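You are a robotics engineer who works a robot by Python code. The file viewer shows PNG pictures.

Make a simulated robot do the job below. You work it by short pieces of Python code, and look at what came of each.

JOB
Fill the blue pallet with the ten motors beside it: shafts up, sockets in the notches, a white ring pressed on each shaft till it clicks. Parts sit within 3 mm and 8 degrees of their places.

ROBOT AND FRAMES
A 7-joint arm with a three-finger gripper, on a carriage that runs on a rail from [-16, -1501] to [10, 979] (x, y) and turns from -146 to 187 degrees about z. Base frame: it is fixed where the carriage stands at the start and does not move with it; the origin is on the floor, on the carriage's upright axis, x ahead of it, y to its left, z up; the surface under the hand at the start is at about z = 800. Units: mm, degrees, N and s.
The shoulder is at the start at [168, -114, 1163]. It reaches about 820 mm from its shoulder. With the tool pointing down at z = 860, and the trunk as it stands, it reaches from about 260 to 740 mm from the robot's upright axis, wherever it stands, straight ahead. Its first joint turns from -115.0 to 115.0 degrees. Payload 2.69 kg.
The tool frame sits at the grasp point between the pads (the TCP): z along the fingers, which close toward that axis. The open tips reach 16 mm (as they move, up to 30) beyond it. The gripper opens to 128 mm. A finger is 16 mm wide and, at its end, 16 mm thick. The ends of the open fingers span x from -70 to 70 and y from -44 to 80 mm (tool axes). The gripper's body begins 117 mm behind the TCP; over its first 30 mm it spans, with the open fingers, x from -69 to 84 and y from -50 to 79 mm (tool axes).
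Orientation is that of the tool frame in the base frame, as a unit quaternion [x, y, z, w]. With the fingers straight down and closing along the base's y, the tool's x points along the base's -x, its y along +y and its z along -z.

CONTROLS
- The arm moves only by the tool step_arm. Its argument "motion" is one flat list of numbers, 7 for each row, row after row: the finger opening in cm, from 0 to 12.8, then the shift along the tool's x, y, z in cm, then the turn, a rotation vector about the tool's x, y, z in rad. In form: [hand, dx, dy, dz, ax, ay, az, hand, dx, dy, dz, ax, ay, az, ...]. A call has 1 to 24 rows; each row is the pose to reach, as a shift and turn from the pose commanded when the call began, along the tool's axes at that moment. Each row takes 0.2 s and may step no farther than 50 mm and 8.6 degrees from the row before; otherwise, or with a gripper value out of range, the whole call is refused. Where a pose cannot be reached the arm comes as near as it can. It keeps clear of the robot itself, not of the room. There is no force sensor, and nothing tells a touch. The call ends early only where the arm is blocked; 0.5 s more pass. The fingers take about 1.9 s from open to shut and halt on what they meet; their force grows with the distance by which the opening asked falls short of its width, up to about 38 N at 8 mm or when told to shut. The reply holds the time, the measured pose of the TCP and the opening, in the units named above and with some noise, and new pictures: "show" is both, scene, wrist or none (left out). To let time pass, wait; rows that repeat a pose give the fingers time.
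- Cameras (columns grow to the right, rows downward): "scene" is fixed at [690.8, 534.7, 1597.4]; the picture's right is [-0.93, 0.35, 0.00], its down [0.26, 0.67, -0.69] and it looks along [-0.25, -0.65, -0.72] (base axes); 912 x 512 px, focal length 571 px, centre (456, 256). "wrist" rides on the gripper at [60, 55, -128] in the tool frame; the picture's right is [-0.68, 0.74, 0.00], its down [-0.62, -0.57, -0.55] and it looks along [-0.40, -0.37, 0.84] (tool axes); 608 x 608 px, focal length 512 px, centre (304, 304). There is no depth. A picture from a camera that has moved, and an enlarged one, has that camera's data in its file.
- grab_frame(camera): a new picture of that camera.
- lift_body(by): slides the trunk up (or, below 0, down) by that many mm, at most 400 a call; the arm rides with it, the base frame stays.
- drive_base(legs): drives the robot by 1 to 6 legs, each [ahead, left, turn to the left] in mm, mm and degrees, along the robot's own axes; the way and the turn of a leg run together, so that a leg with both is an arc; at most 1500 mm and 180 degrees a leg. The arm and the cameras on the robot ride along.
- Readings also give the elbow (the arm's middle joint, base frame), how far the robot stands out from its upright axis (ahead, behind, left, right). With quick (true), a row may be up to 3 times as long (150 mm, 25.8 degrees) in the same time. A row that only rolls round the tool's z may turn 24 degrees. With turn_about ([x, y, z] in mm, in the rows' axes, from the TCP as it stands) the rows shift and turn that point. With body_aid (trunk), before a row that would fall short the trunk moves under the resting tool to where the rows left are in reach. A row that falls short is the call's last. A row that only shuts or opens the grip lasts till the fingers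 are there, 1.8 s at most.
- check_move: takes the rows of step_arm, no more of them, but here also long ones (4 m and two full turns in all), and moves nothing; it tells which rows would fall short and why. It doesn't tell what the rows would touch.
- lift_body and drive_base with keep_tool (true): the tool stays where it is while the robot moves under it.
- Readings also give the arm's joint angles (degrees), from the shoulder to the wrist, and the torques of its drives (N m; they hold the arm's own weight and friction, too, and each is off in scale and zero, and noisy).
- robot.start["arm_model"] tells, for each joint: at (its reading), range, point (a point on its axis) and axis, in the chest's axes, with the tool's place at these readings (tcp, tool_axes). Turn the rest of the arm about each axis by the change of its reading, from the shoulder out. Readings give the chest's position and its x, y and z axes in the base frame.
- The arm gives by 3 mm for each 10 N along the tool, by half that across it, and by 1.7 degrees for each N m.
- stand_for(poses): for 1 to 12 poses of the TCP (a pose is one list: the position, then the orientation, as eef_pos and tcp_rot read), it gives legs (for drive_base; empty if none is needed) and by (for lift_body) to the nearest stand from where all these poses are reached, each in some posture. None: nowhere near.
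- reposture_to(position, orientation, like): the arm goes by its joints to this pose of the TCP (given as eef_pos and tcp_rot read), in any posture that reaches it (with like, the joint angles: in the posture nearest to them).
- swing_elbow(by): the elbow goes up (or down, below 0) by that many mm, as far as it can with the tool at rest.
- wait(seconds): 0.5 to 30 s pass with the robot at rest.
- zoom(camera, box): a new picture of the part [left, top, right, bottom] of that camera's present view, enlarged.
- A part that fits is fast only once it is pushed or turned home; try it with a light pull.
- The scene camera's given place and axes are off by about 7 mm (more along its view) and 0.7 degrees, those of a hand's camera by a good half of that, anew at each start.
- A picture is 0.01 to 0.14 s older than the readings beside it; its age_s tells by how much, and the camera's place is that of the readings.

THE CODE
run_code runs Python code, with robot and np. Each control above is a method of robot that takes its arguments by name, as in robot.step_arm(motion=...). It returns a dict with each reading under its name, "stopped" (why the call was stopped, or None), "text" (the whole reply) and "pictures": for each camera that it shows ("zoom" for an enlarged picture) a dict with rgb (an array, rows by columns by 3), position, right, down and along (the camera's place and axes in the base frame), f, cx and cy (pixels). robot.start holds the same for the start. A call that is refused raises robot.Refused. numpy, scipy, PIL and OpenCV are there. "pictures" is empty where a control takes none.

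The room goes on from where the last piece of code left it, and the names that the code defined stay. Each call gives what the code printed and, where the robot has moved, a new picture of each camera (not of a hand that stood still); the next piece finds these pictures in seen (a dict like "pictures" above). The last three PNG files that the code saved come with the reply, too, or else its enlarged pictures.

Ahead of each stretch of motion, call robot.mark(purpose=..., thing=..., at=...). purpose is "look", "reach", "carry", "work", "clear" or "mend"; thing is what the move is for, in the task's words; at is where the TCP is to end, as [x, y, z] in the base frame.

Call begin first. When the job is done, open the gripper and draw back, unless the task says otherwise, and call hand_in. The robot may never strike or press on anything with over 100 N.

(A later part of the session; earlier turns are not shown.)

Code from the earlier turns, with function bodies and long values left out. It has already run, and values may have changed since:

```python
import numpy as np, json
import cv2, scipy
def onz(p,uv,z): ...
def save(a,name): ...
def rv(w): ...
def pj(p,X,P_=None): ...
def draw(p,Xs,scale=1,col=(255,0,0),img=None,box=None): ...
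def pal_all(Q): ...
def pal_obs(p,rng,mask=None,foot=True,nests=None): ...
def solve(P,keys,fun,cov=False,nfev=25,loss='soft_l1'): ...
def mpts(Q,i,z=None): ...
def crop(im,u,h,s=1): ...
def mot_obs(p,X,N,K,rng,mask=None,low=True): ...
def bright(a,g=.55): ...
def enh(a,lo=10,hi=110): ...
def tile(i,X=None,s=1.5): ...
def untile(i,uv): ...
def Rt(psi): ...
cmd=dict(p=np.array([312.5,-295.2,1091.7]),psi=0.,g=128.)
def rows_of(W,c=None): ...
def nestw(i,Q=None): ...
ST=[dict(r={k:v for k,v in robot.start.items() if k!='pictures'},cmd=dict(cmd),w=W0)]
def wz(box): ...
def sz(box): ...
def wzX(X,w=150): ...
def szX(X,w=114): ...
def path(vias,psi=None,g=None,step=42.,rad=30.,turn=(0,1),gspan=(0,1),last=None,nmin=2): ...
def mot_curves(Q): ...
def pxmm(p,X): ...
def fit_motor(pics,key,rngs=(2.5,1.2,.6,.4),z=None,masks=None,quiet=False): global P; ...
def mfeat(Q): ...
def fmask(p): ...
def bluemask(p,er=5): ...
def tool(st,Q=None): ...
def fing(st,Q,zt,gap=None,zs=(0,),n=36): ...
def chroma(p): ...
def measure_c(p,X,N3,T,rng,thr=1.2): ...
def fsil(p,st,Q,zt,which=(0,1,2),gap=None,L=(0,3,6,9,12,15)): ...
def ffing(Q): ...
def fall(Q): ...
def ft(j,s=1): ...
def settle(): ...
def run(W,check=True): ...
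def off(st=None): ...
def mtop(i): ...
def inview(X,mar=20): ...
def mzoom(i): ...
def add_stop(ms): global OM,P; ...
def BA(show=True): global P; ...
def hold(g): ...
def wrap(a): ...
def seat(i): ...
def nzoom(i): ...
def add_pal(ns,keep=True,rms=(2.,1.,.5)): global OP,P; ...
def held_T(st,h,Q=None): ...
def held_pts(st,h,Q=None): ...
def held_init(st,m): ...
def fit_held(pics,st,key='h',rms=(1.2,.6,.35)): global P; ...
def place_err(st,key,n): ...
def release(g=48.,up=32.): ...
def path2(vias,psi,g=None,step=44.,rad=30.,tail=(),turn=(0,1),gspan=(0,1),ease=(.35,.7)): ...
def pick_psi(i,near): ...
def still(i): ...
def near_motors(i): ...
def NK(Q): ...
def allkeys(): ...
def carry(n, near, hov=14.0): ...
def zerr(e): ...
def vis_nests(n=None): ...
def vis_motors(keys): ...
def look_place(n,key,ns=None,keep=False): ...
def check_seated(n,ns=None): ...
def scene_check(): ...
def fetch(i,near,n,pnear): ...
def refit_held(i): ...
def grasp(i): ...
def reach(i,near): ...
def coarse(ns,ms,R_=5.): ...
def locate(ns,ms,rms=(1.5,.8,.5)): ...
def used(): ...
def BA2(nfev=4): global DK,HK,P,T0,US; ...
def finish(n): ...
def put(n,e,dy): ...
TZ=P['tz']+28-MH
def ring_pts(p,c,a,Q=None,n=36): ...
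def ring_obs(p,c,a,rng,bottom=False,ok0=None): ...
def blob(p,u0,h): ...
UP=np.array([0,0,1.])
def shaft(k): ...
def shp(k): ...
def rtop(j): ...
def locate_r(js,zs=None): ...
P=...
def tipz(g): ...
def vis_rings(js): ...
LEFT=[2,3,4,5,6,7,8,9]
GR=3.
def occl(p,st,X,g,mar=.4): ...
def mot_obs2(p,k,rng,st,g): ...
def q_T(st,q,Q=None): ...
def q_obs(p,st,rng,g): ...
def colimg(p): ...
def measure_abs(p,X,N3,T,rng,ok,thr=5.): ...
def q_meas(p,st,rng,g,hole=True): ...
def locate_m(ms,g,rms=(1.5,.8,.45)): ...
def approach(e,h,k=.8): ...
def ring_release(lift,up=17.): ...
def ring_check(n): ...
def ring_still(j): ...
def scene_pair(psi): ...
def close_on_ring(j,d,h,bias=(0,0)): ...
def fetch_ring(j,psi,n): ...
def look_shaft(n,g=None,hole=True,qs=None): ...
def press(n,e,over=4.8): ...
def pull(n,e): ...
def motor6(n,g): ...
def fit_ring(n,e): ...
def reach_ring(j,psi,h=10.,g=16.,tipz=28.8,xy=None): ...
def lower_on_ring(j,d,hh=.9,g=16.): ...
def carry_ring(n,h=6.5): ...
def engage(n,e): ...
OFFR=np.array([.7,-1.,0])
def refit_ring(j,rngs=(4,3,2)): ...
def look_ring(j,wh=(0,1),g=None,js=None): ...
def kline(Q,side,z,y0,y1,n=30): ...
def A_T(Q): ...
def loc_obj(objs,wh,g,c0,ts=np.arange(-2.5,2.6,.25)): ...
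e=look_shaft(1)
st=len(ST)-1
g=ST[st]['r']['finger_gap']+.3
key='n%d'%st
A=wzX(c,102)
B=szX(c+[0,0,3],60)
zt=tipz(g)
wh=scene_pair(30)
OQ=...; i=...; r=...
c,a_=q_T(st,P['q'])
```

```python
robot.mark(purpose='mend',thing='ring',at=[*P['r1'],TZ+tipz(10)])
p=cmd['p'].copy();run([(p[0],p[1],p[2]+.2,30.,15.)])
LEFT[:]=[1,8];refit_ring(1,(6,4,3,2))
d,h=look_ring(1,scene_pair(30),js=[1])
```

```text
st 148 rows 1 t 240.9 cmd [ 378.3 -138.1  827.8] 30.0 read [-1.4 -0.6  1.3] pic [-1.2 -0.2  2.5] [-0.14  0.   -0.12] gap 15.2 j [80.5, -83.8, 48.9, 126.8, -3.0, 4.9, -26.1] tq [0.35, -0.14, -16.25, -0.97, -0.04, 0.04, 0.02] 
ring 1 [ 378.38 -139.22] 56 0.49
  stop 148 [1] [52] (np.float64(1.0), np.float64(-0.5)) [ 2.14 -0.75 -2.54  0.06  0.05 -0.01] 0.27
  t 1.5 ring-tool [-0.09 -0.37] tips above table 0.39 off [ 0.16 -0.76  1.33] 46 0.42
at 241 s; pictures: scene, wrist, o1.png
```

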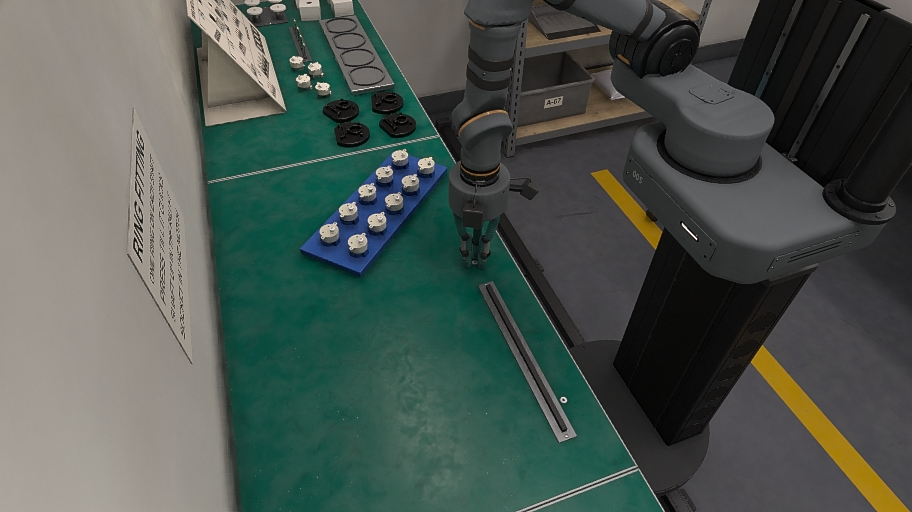

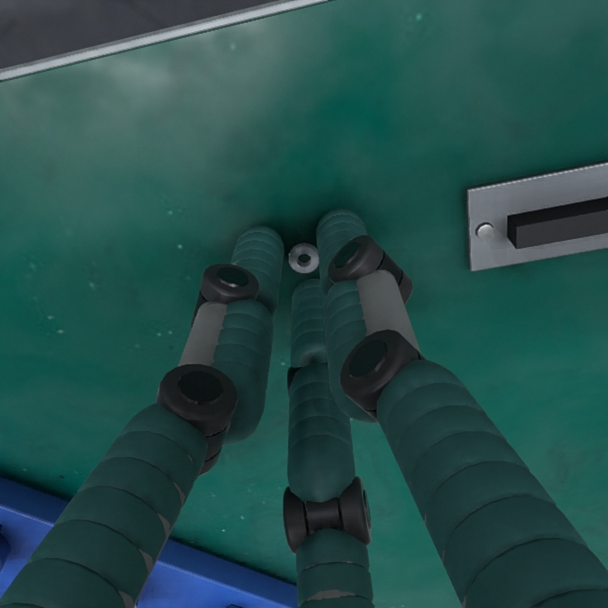

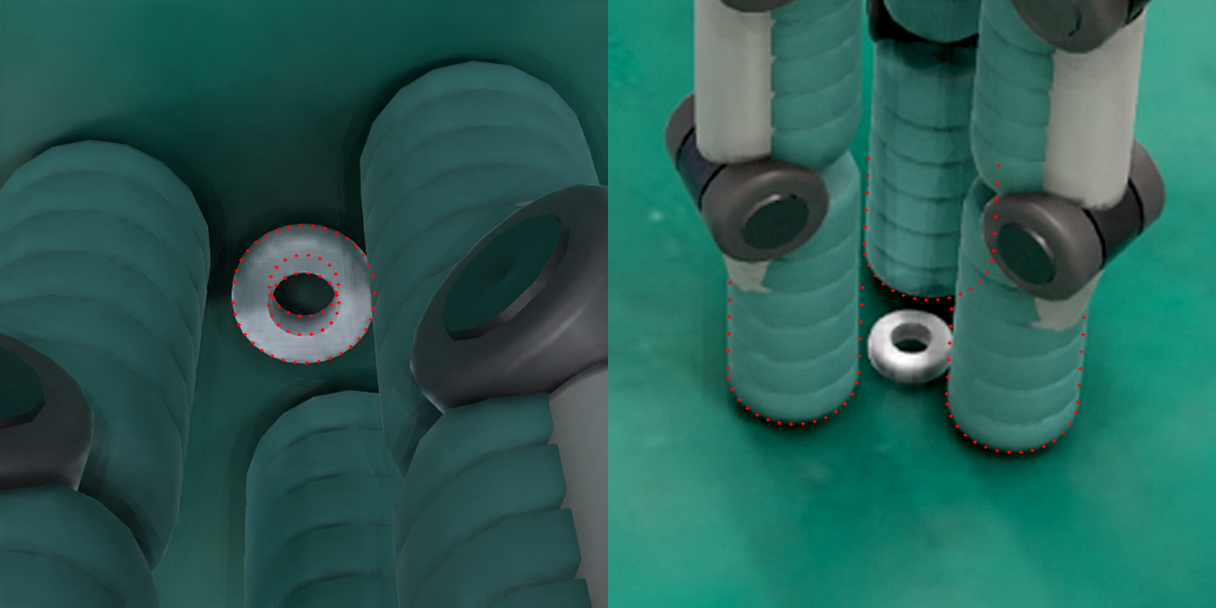

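```python
def close_on_ring(j,d,h,bias=(0,0),dz=0.):
    t=cmd['p']+[d[0]*.9+bias[0],d[1]*.9+bias[1],0];t[2]=TZ+tipz(10)-.55+dz
    W=[(*t,cmd['psi'],min(12.8,cmd['g']-3.1)),(*t,cmd['psi'],GR)]
    if np.hypot(d[0]+bias[0],d[1]+bias[1])>.6: W=[(t[0],t[1],max(cmd['p'][2],TZ+tipz(16)+.5)+dz,cmd['psi'],cmd['g'])]+W
    r=run(W);LEFT.remove(j)
    st=len(ST)-1;P['q']=np.array([0,0,25.3,0,0]);c,a_=q_T(st,P['q']);A=wzX(c,102);g=r['finger_gap']+.3
    for rm in (1.2,.6,.3):
        i,u,n=q_meas(A,st,rm*pxmm(A,c),g)
        Q,rr=solve(P,['q'],lambda Q:np.r_[(Q['q']-[0,0,25.3,0,0])/[1,1,.2,.1,.1],((pj(A,ring_pts(A,*q_T(st,Q['q'],Q),Q,72)[0][i],Q)-u)*n).sum(1)/2]);P.update(Q)
    print('  gripped: gap',r['finger_gap'],'q',P['q'][:3].round(2),np.degrees(P['q'][3:]).round(1),len(i),np.median(abs(rr.fun)).round(2))
    save(draw(A,ring_pts(A,*q_T(st,P['q']),P,72)[0][i],img=enh(A['rgb'],5,170)),'o2')
    assert 8.8<r['finger_gap']<11.3 and np.hypot(*P['q'][:2])<1.0 and len(i)>28 and abs(P['q'][3:]).max()<.09
close_on_ring(1,d,h,dz=-1.1)
carry_ring(0);e=look_shaft(0)
```

```text
st 149 rows 2 t 242.3 cmd [ 378.2 -138.4  826.5] 30.0 read [-0.  -0.2  1.6] pic [-1.2 -1.   0.7] [ 0.05 -0.01 -0.2 ] gap 10.4 j [80.3, -83.4, 49.3, 126.6, -1.4, 4.8, -27.7] tq [0.31, -0.1, -15.17, -1.08, -0.13, -0.04, 0.05] 
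  gripped: gap 10.4 q [-0.52 -0.41 25.14] [ 0.7 -1.1] 43 0.49
st 150 rows 12 t 245.1 cmd [ 420.3 -445.9  887.3] 44.6 read [-0.9  0.8  0.6] pic [ 1.1 -0.5  1.3] [0.2  0.12 0.  ] gap 10.2 j [77.1, -35.2, 54.5, 82.4, -13.3, 50.5, -99.8] tq [1.01, -0.2, -21.43, -4.29, 0.0, -0.04, 0.04] 
  stop 150 [25, 26] [80, 72] [-0.29  1.09 -1.05  0.77  0.08 -1.53] 0.32
  q [-0.51 -0.5  25.47] [7.1 2.7] [44, 31, 26, 39] med 0.39 motor moved [-0.01  0.19] SHAFT-RING [-0.79 -0.74 -6.32] off [0.93 0.66 0.12]
at 245 s; pictures: scene, wrist, o2.png, o1.png
```

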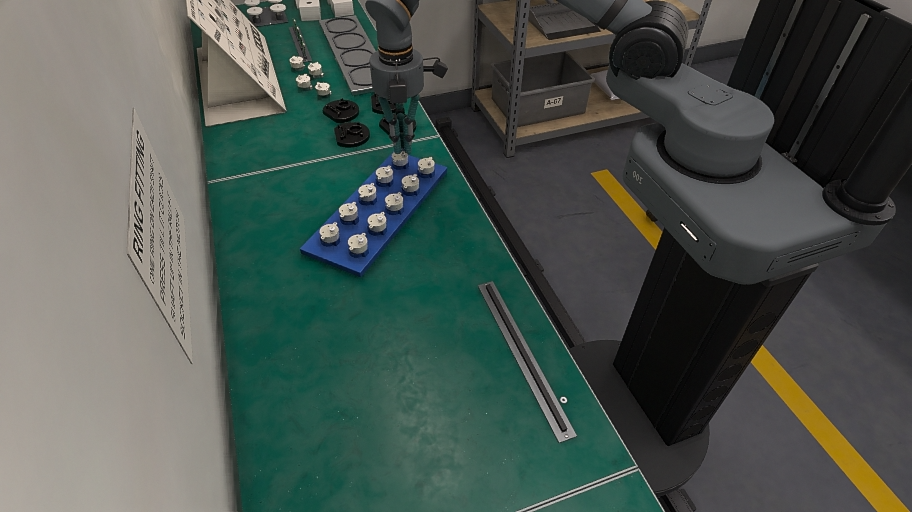

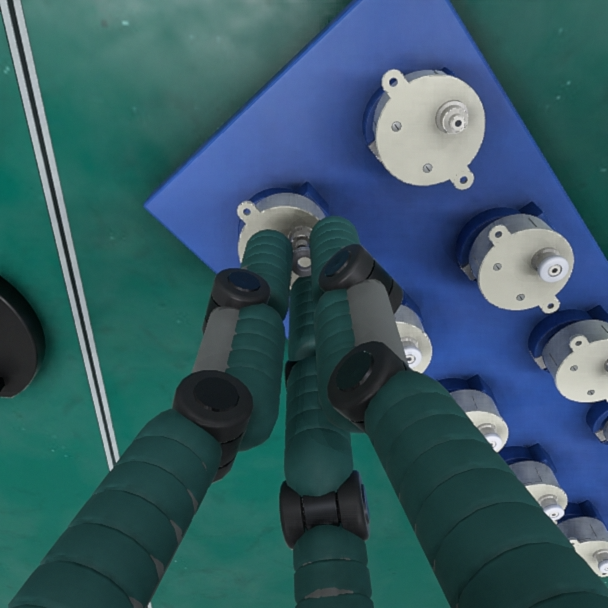

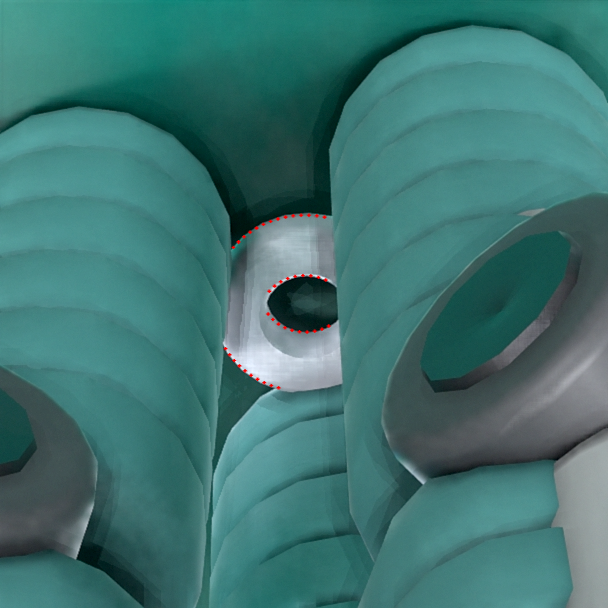

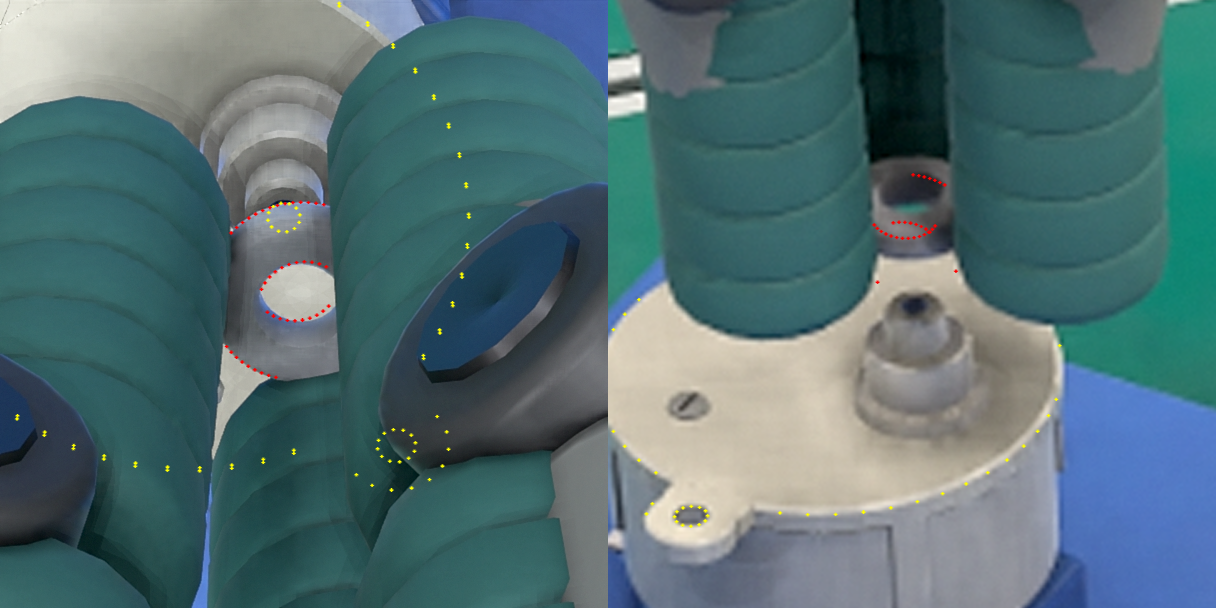

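```python
P['q']=np.array([0,0,24.,0,0]);P['m20'][:2]-=np.array([-0.01,0.19])
e=look_shaft(0);e=look_shaft(0)
```

```text
stop 150 [25, 26] [80, 72] [-0.29  1.09 -1.05  0.76  0.09 -1.52] 0.32
  q [ 0.14 -0.11 23.86] [ 0.5 -1.3] [46, 44, 26, 40] med 0.35 motor moved [0.02 0.17] SHAFT-RING [ 0.07 -0.9  -8.1 ] off [0.96 0.62 0.32]
  stop 150 [25, 26] [80, 72] [-0.29  1.09 -1.05  0.76  0.08 -1.53] 0.32
  q [ 0.12 -0.1  23.88] [ 0.8 -1.1] [46, 42, 26, 39] med 0.34 motor moved [0.02 0.02] SHAFT-RING [ 0.05 -0.89 -8.09] off [0.98 0.63 0.33]
at 245 s; pictures: o1.png
```

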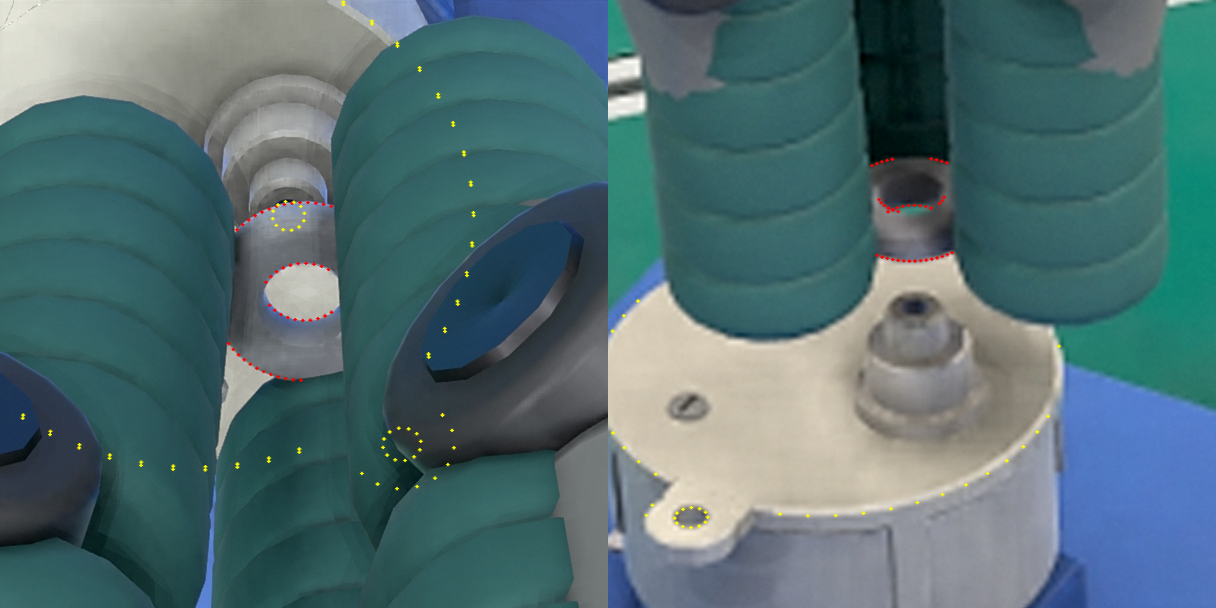

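```python
e=engage(0,e);e=press(0,e)
```

```text
st 151 rows 2 t 245.7 cmd [ 420.3 -446.5  881.4] 44.6 read [ 1.1 -0.9  0.8] pic [ 2.8 -1.3 -1. ] [ 0.2   0.26 -0.07] gap 10.2 j [77.0, -34.9, 55.6, 81.9, -13.1, 49.9, -99.7] tq [0.17, -0.22, -22.0, -3.92, -0.11, -0.05, 0.05] 
  stop 151 [25, 26] [79, 73] [-1.96  0.84  0.5   2.05 -0.62 -1.76] 0.36
  q [ 0.12 -0.12 23.89] [ 0.6 -1.1] [45, 45, 23, 38] med 0.36 motor moved [0.01 0.  ] SHAFT-RING [-0.11  0.62 -1.41] off [ 1.12 -0.36 -0.37]
st 152 rows 2 t 246.6 cmd [ 420.2 -445.8  878.5] 44.6 read [ 0.3 -1.3  0.7] pic [ 1.6 -1.2  1.5] [ 0.15  0.25 -0.17] gap 10.2 j [79.2, -37.8, 56.3, 80.8, -13.2, 50.3, -99.1] tq [-0.15, -0.11, -21.46, -4.15, -0.1, 0.04, 0.05] 
  stop 152 [25, 26] [79, 73] [-0.77  0.6  -1.53  2.01 -0.71 -0.6 ] 0.36
  q [ 0.13 -0.1  23.92] [ 0.9 -1. ] [24, 23, 23, 34] med 0.37 motor moved [-0.19  0.03] SHAFT-RING [-0.26  0.09  1.13] off [ 1.1  -0.45 -0.  ]
st 153 rows 3 t 247.4 cmd [ 420.  -445.8  871.9] 44.6 read [ 1.5 -1.7  5.9] pic [0.6 0.2 4.7] [-0.05  0.07 -0.07] gap 10.2 j [79.1, -37.6, 56.7, 80.6, -13.1, 49.8, -99.0] tq [0.4, -0.15, -14.99, -2.54, -0.04, -0.28, 0.04] 
  stop 153 [25, 26] [80, 72] [ 0.1  -0.71  0.05  2.51 -0.26 -2.31] 0.35
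  q [ 0.17 -0.12 23.97] [ 1.1 -1.7] [24, 15, 22, 33] med 0.33 motor moved [ 0.07 -0.13] SHAFT-RING [0.05 0.04 2.88] off [ 1.07 -0.48  4.93]
at 247 s; pictures: scene, wrist, o1.png
```

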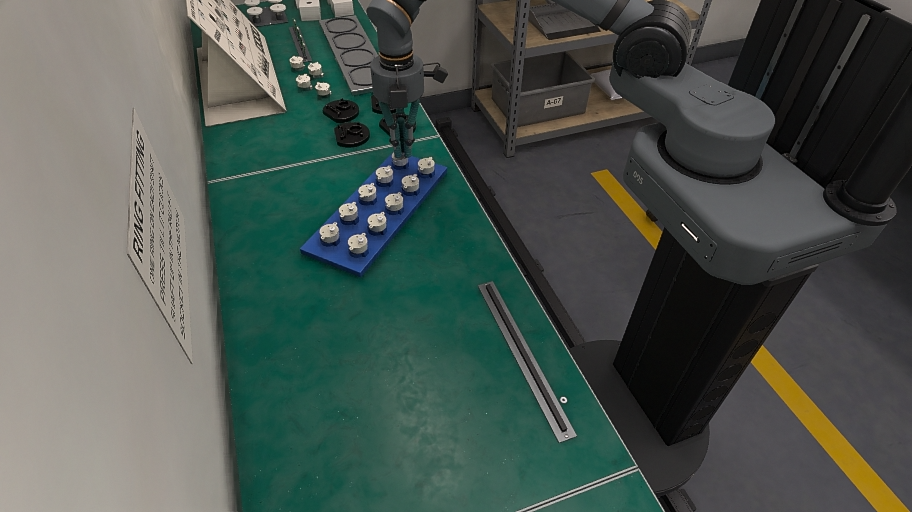

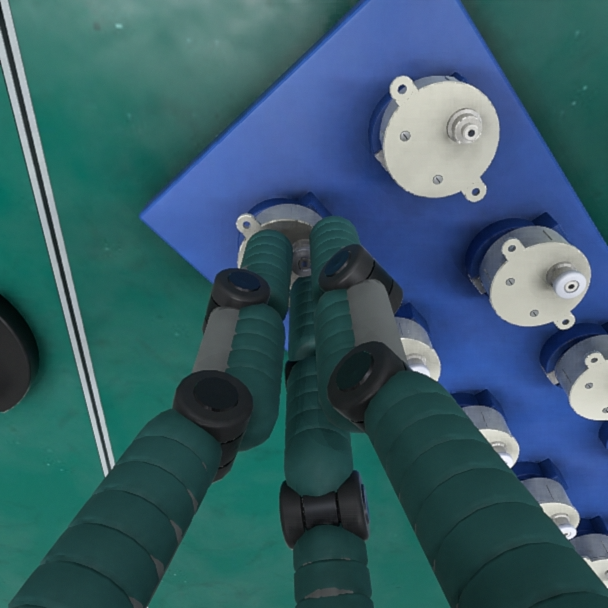

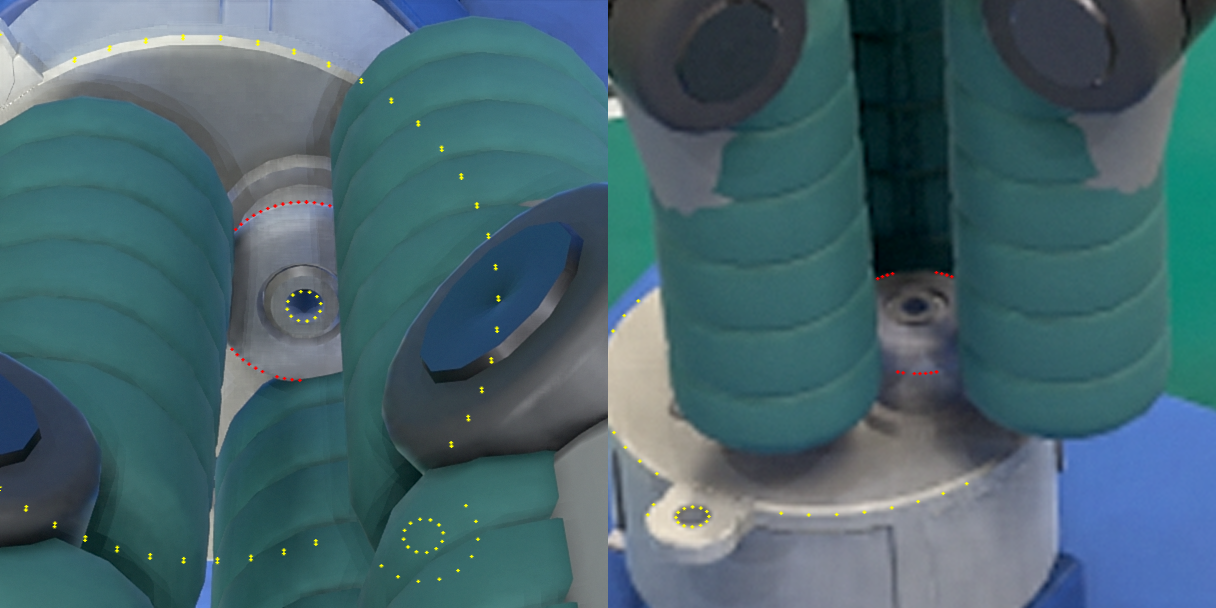

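```python
pull(0,e)
```

```text
st 154 rows 2 t 248.2 cmd [ 420.  -445.8  879.4] 44.6 read [ 1.4 -0.7  0.8] pic [ 1.8 -1.6  0.4] [0.09 0.21 0.02] gap 10.2 j [79.0, -37.5, 56.0, 80.9, -13.3, 50.4, -99.3] tq [0.05, -0.13, -21.98, -4.02, -0.05, 0.16, 0.01] 
  stop 154 [25, 26] [79, 73] [-0.87  0.96  0.03  1.86 -0.24 -3.26] 0.37
  motor 0 shift [0.12 0.03 2.91] rot [ 0.7  -0.82  0.18] tip shift [-0.02 -0.09  2.9 ] [28, 37] 0.32 off [ 1.18 -0.58  0.58]
  PULL: hand rose 3.18 tip rose 2.9 ring top - tip [-0.11 -0.01  0.19]
st 155 rows 4 t 249.7 cmd [ 420.  -445.8  893.5] 44.6 read [-0.2  0.5 -0.2] pic [ 1.1 -0.4 -0.7] [ 0.08 -0.01 -0.05] gap 16.1 j [78.9, -37.4, 54.1, 81.6, -13.7, 51.8, -99.8] tq [0.96, -0.39, -21.76, -4.2, 0.04, -0.04, 0.05] 
  stop 155 [25, 26] [79, 71] [-0.54  0.04  0.22  0.89 -0.53 -0.51] 0.33
  motor 0 shift [-0.53  0.23 -0.01] rot [ 0.03  0.02 -1.94] tip shift [-0.33  0.4  -0.  ] [40, 71] 0.37 off [ 0.68 -0.27 -0.37]
RING 0 top - tip [-0.05 -0.    0.04] [92, 88] 0.83
at 250 s; pictures: scene, wrist, o2.png, o3.png
```

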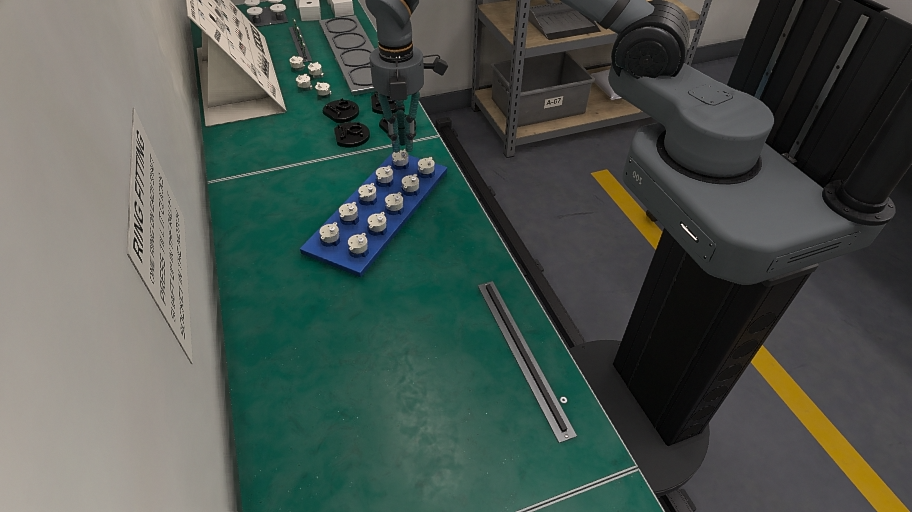

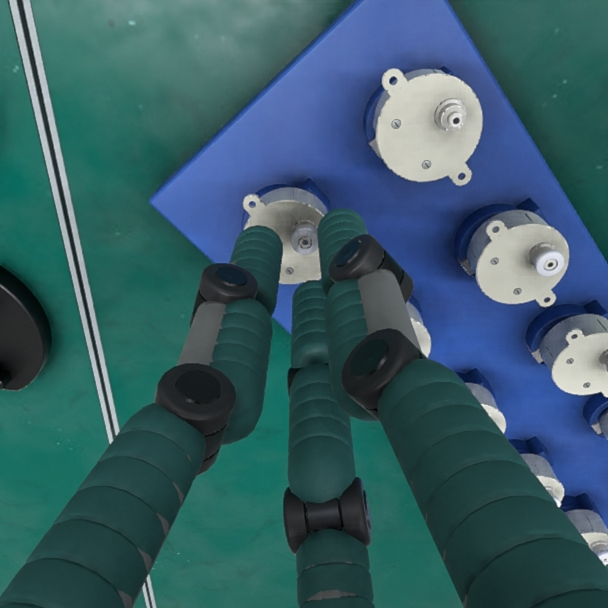

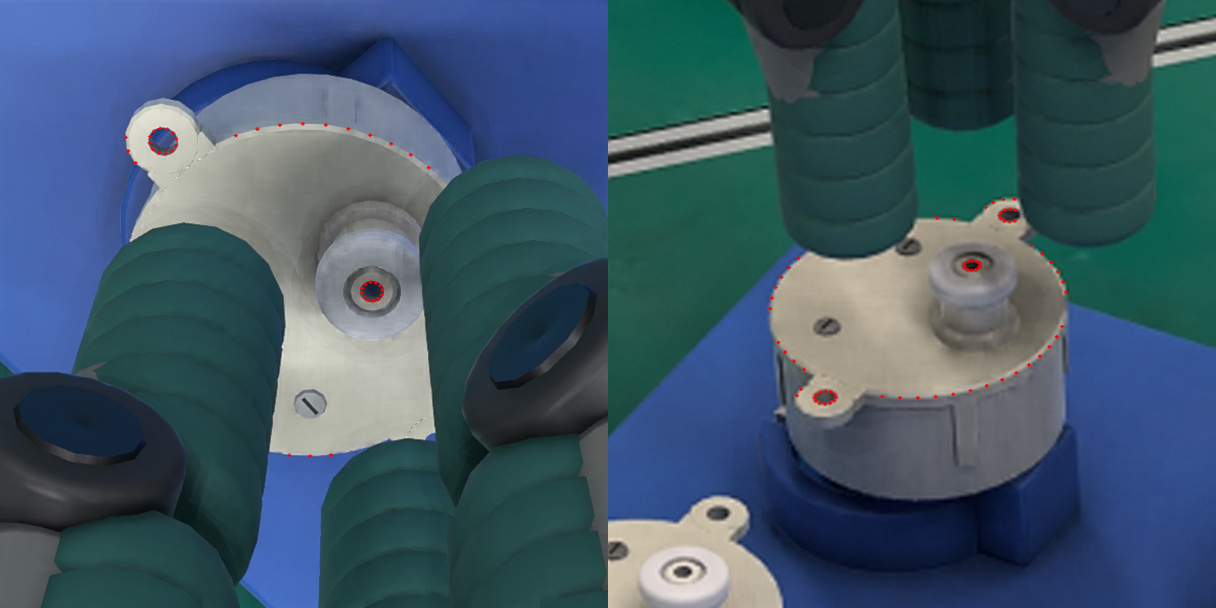

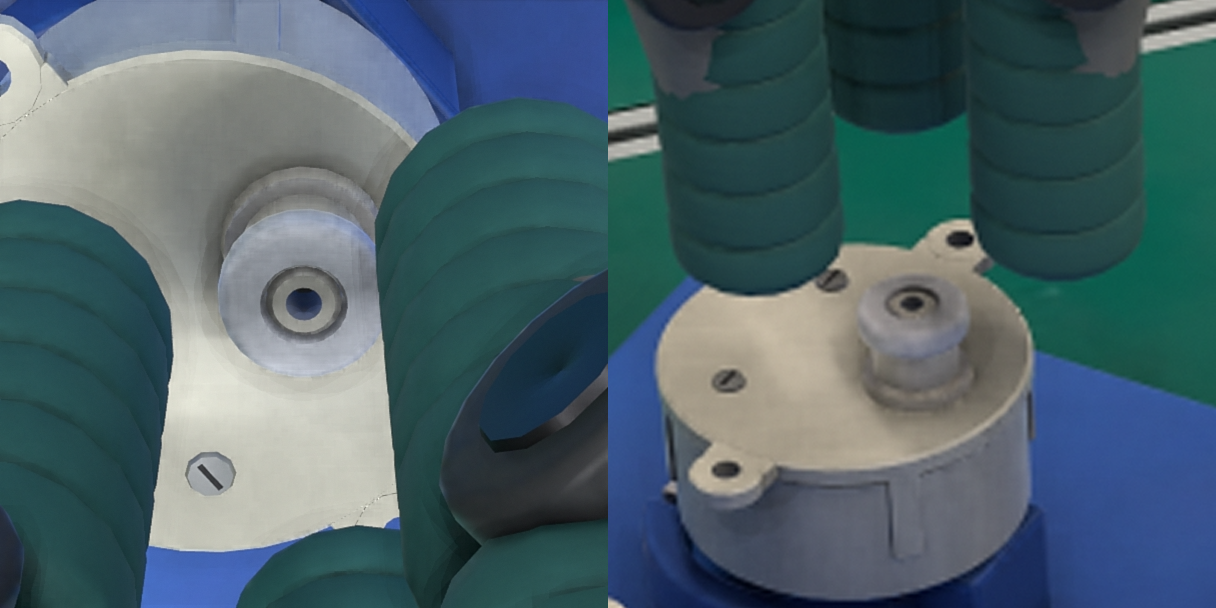

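```python
refit_ring(8);print(LEFT)
u8=np.array([1.,-.012]);xy=P['r8']-8.8*u8
reach_ring(8,89.3,h=9.,g=19.,tipz=tipz(19),xy=xy)
g=ST[-1]['r']['finger_gap']+.3
d,h=loc_obj([(rtop(8),UP)],scene_pair(89.3),g,rtop(8))
```

```text
ring 8 [359.58 174.47] 56 0.41
[8]
st 156 rows 19 t 253.9 cmd [350.1 175.6 838.1] 89.3 read [0.4 1.2 2.1] pic [-0.1  1.6  1.5] [ 0.2  -0.16 -0.09] gap 18.2 j [48.7, -106.6, 51.0, 111.9, -5.4, 19.5, -35.8] tq [0.53, 0.06, -18.71, -2.07, 0.06, -0.04, 0.0] 
  ring-tool [ 8.54 -1.37] tips above table 11.26 off [0.96 0.26 2.22] [31] 46 0.52 [ 0.77 -1.23  0.7   0.38  1.84  0.54]
at 254 s; pictures: scene, wrist, o1.png
```

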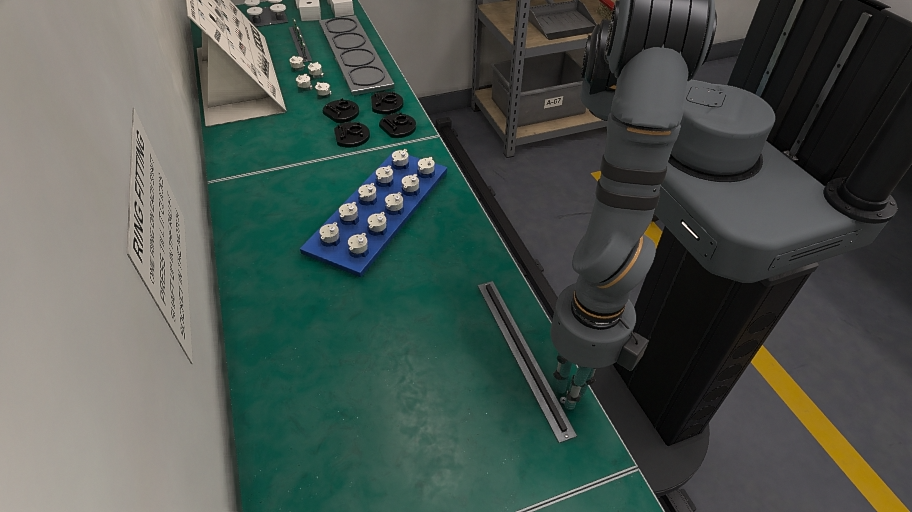

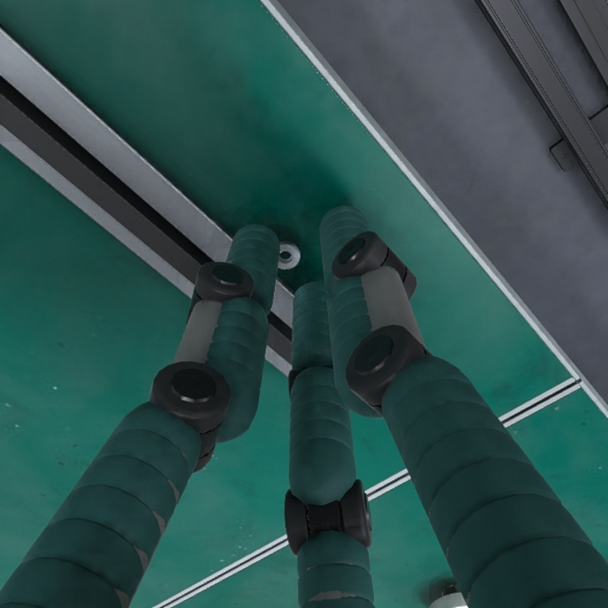

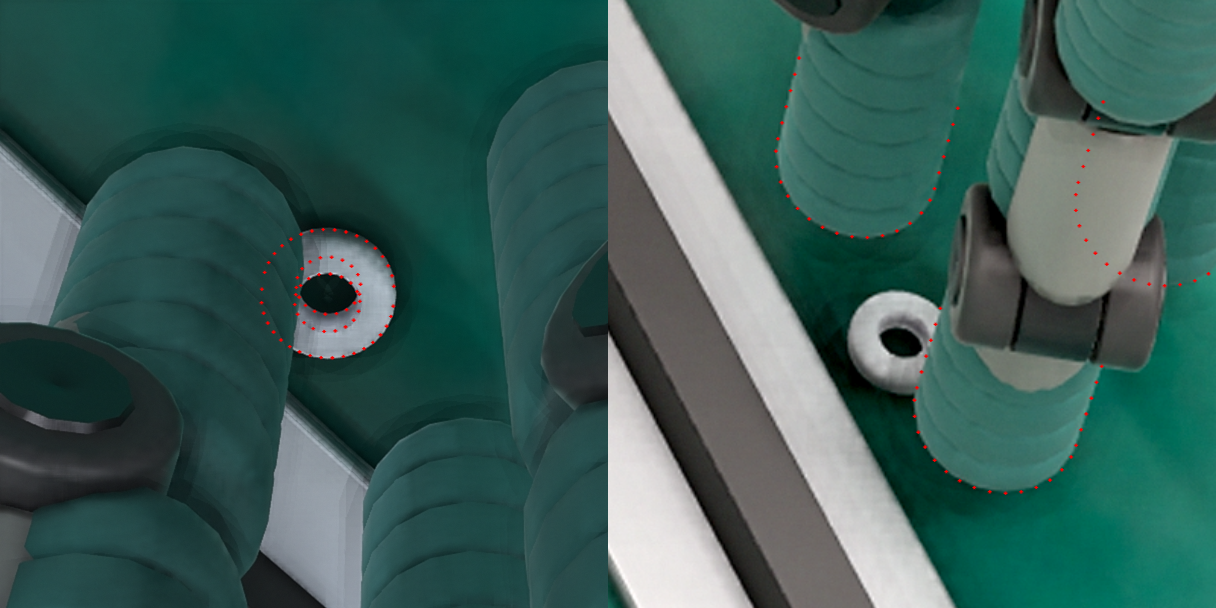

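```python
p=cmd['p'].copy();e=d[:2]-8.8*u8;o=off()-OFFR
t=np.array([p[0]+e[0]+.3*o[0],p[1]+e[1]+.3*o[1],TZ+tipz(19)+.3])
r=run([(t[0],t[1],p[2]+f*(t[2]-p[2]),89.3,19.) for f in (.4,.8,1)])
g=r['finger_gap']+.3
d,h=loc_obj([(rtop(8),UP)],scene_pair(89.3),g,rtop(8))
```

```text
st 157 rows 3 t 254.8 cmd [349.9 174.7 829.4] 89.3 read [-0.9  0.4  0.6] pic [-0.8  0.9  2.3] [ 0.15 -0.31 -0.03] gap 18.2 j [49.0, -106.8, 52.6, 111.7, -4.9, 17.8, -35.5] tq [-0.09, 0.16, -18.21, -2.25, -0.13, 0.11, 0.05] 
  ring-tool [9.27 0.34] tips above table 1.92 off [ 0.41 -0.56  1.57] [34] 46 0.53 [ 1.13 -1.38 -0.72  0.03  0.7  -1.2 ]
at 255 s; pictures: scene, wrist, o1.png
```

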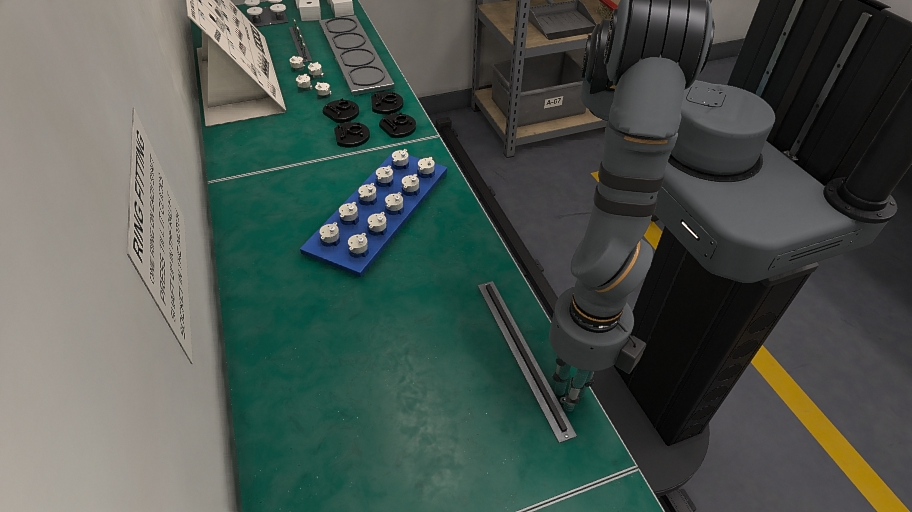

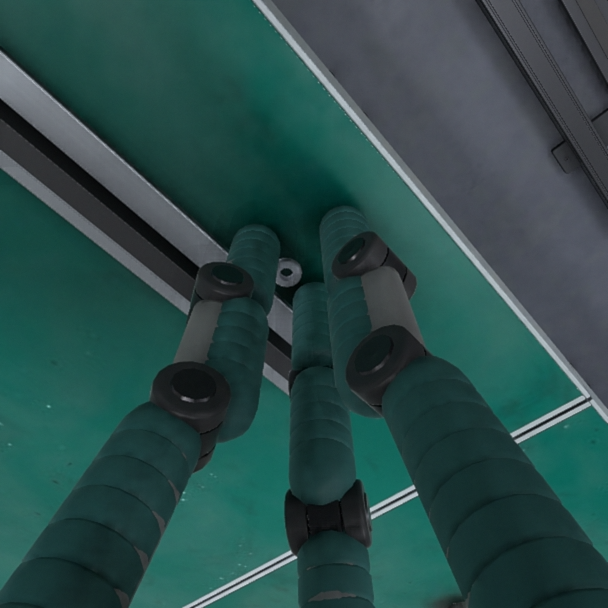

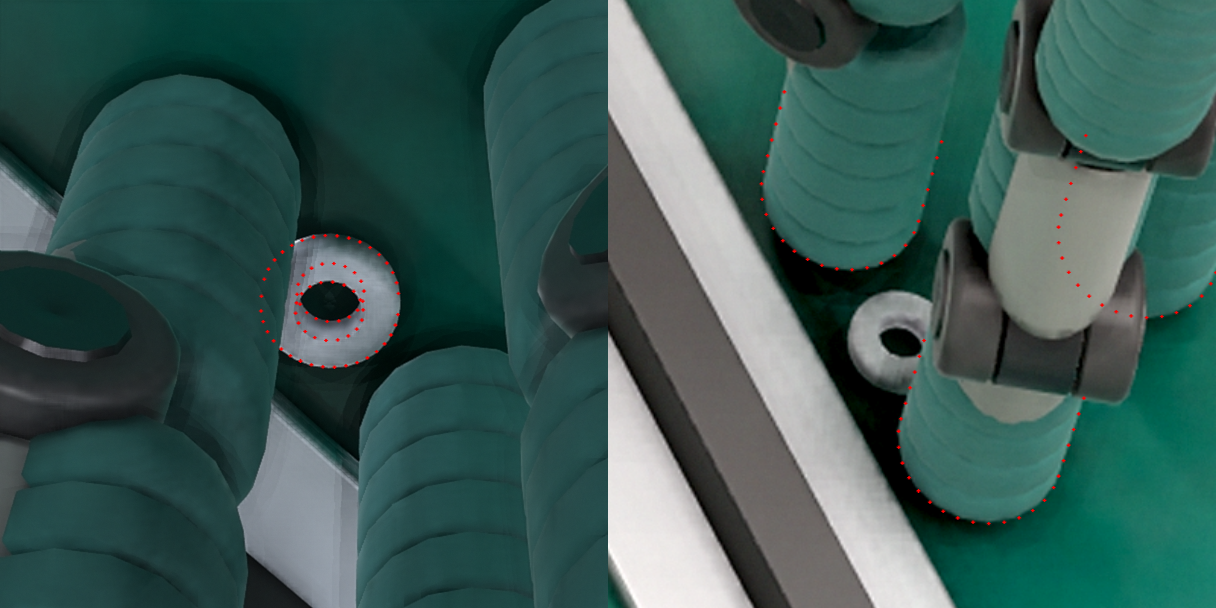

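```python
p=cmd['p'].copy();t=p+[1.1,.4,-2.0]
r=run([(*(p+[.5,.3,-1.3]),89.3,15.9),(*t,89.3,10.5)])
a=wzX(rtop(8),130);b=szX(rtop(8)+[0,0,6],80)
save(np.hstack([a['rgb'],crop(cv2.resize(enh(b['rgb'],10,200),None,fx=1.52,fy=1.52),(456,256),200,1.52)[:608,:608]]),'o1')
```

```text
st 158 rows 2 t 255.5 cmd [351.  175.1 827.4] 89.3 read [-1.7  0.8  1.8] pic [ 0.5 -0.3  1.5] [ 0.17 -0.29 -0.15] gap 13.7 j [49.0, -106.6, 53.1, 111.5, -4.9, 17.5, -35.5] tq [0.83, -0.4, -17.5, -1.99, -0.09, -0.01, 0.07]
at 256 s; pictures: scene, wrist, o1.png
```

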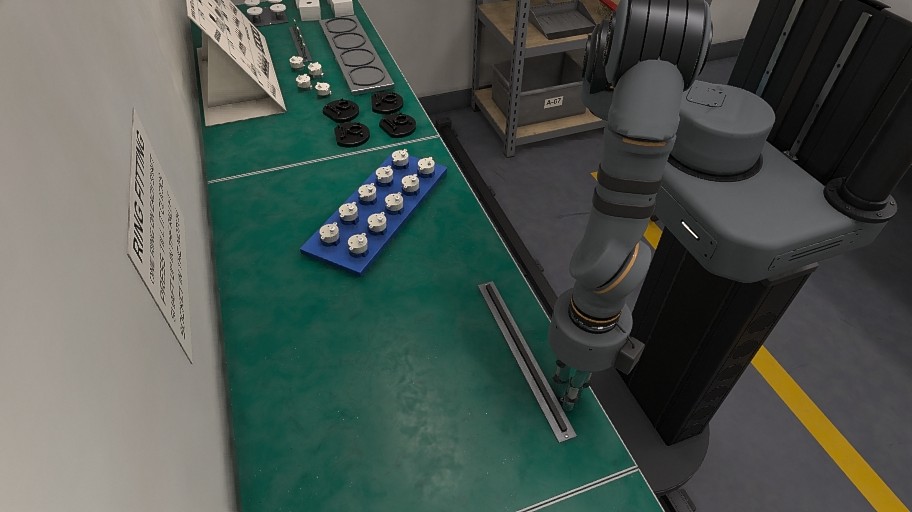

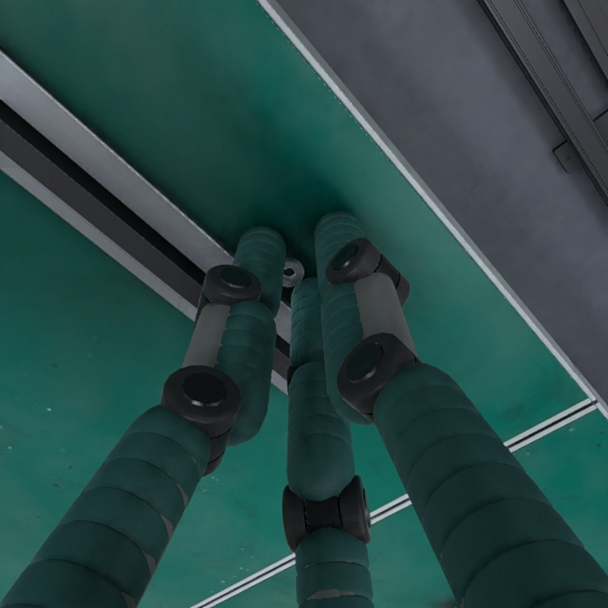

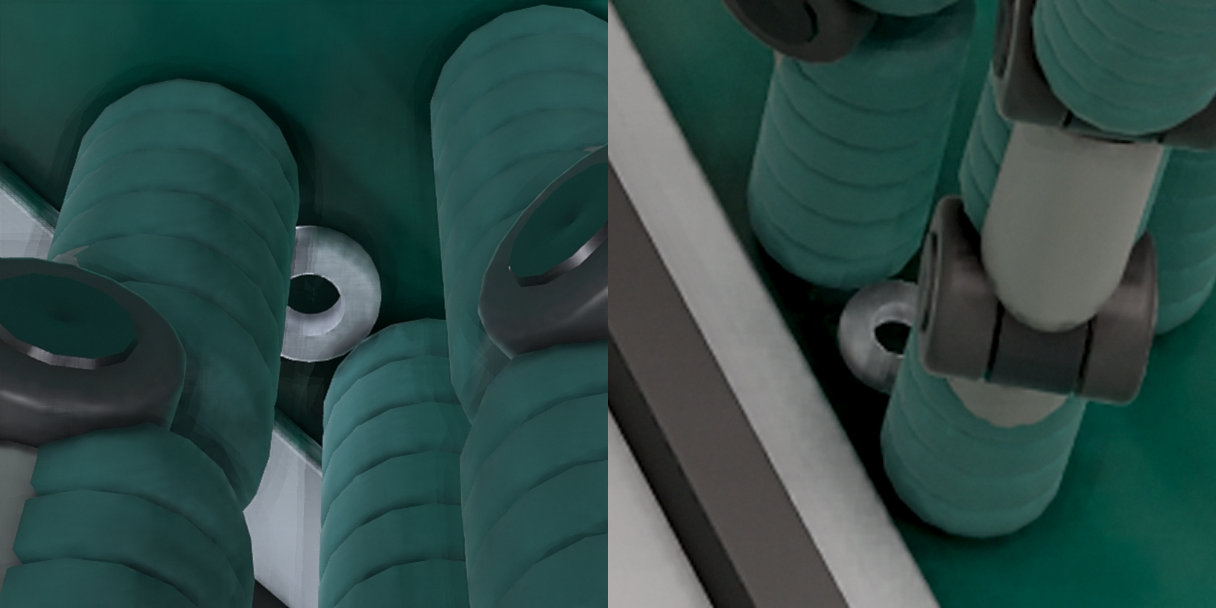

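```python
p=cmd['p'].copy();u3=np.r_[u8,0]
robot.mark(purpose='work',thing='ring',at=list(p-12*u3+OFFR))
r=run([(*(p-s*u3+[0,0,z]),89.3,10.5) for s,z in ((3.5,1.1),(9,1.1),(12,.7))]+[(*(p-12*u3+[0,0,1.3]),89.3,19.5)])
c=rtop(8)-12*u3
a=wzX(c,130);b=szX(c+[0,0,6],80)
save(np.hstack([draw(a,ring_pts(a,c,UP)[0]),crop(draw(b,ring_pts(b,c,UP)[0],1.52,img=cv2.resize(enh(b['rgb'],10,200),None,fx=1.52,fy=1.52)),(456,256),200,1.52)[:608,:608]]),'o1')
```

```text
st 159 rows 4 t 256.7 cmd [339.  175.2 828.7] 89.3 read [ 0.4 -0.6  0.7] pic [-0.  -1.2 -0.1] [-0.04  0.41 -0.09] gap 19.4 j [48.9, -107.7, 52.7, 112.5, -3.8, 17.3, -35.3] tq [0.92, -0.08, -18.55, -1.61, 0.05, -0.01, -0.02]
at 257 s; pictures: scene, wrist, o1.png
```

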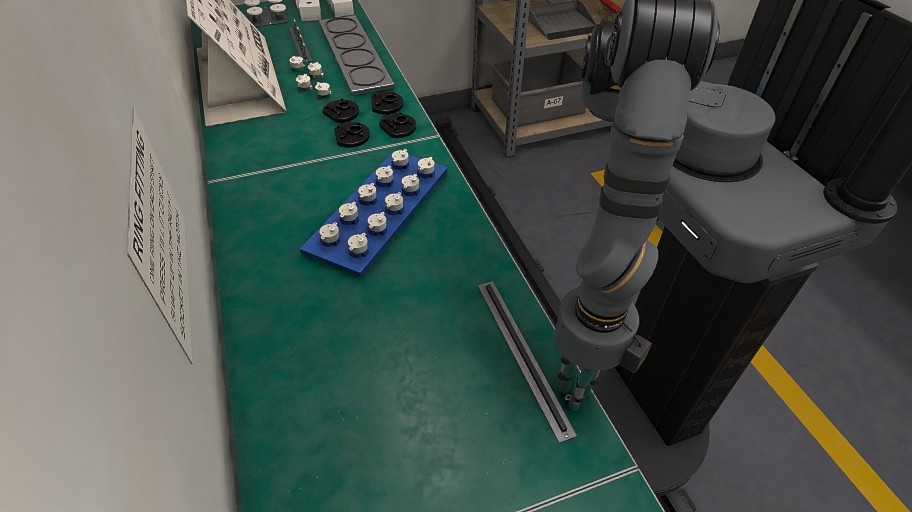

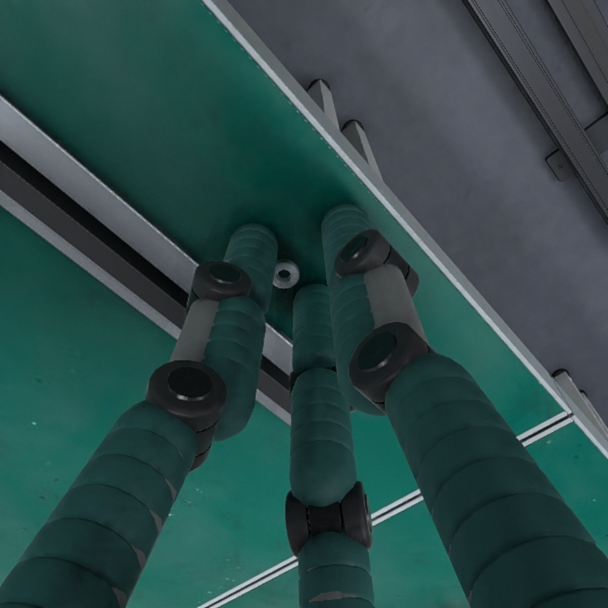

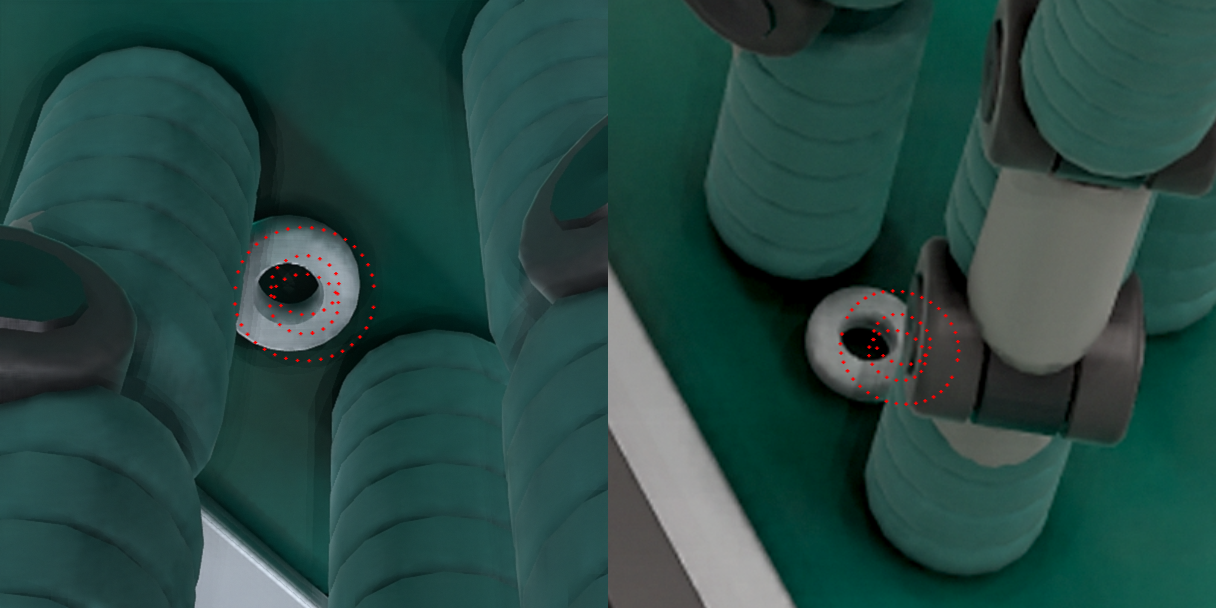

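```python
st=len(ST)-1;g=ST[-1]['r']['finger_gap']+.3
P['r8']=onz(b,np.array([456+(864-608-304)/1.52,256+(337-304)/1.52]),TZ+P['rt'])[:2];print(P['r8'])
def refit_occl(j,g,rngs=(6,4,3,2)):
    st=len(ST)-1;p=szX(rtop(j),80)
    for rng in rngs:
        X=ring_pts(p,rtop(j),UP)[0];u_=pj(p,X);uc=pj(p,rtop(j))
        i,u,n=ring_obs(p,rtop(j),UP,rng,True,ok0=u_[:,0]<uc[0]+14)
        Q,r=solve(P,['r%d'%j],lambda Q:((pj(p,ring_pts(p,np.r_[Q['r%d'%j],TZ+Q['rt']],UP,Q)[0][i],Q)-u)*n).sum(1)/.5);P.update(Q)
    print('ring',j,P['r%d'%j].round(2),len(i),np.median(abs(r.fun)).round(2));save(draw(p,ring_pts(p,rtop(j),UP)[0][i]),'o2')
refit_occl(8,g)
d,h=loc_obj([(rtop(8),UP)],scene_pair(89.3),g,rtop(8))
```

```text
[350.589 173.344]
ring 8 [350.3  173.23] 40 0.54
  ring-tool [ 9.03 -0.75] tips above table -0.22 off [ 2.27 -1.26  0.24] [38] 46 0.42 [ 2.29  0.02  0.4  -0.63  0.61  0.2 ]
at 257 s; pictures: o2.png, o1.png
```

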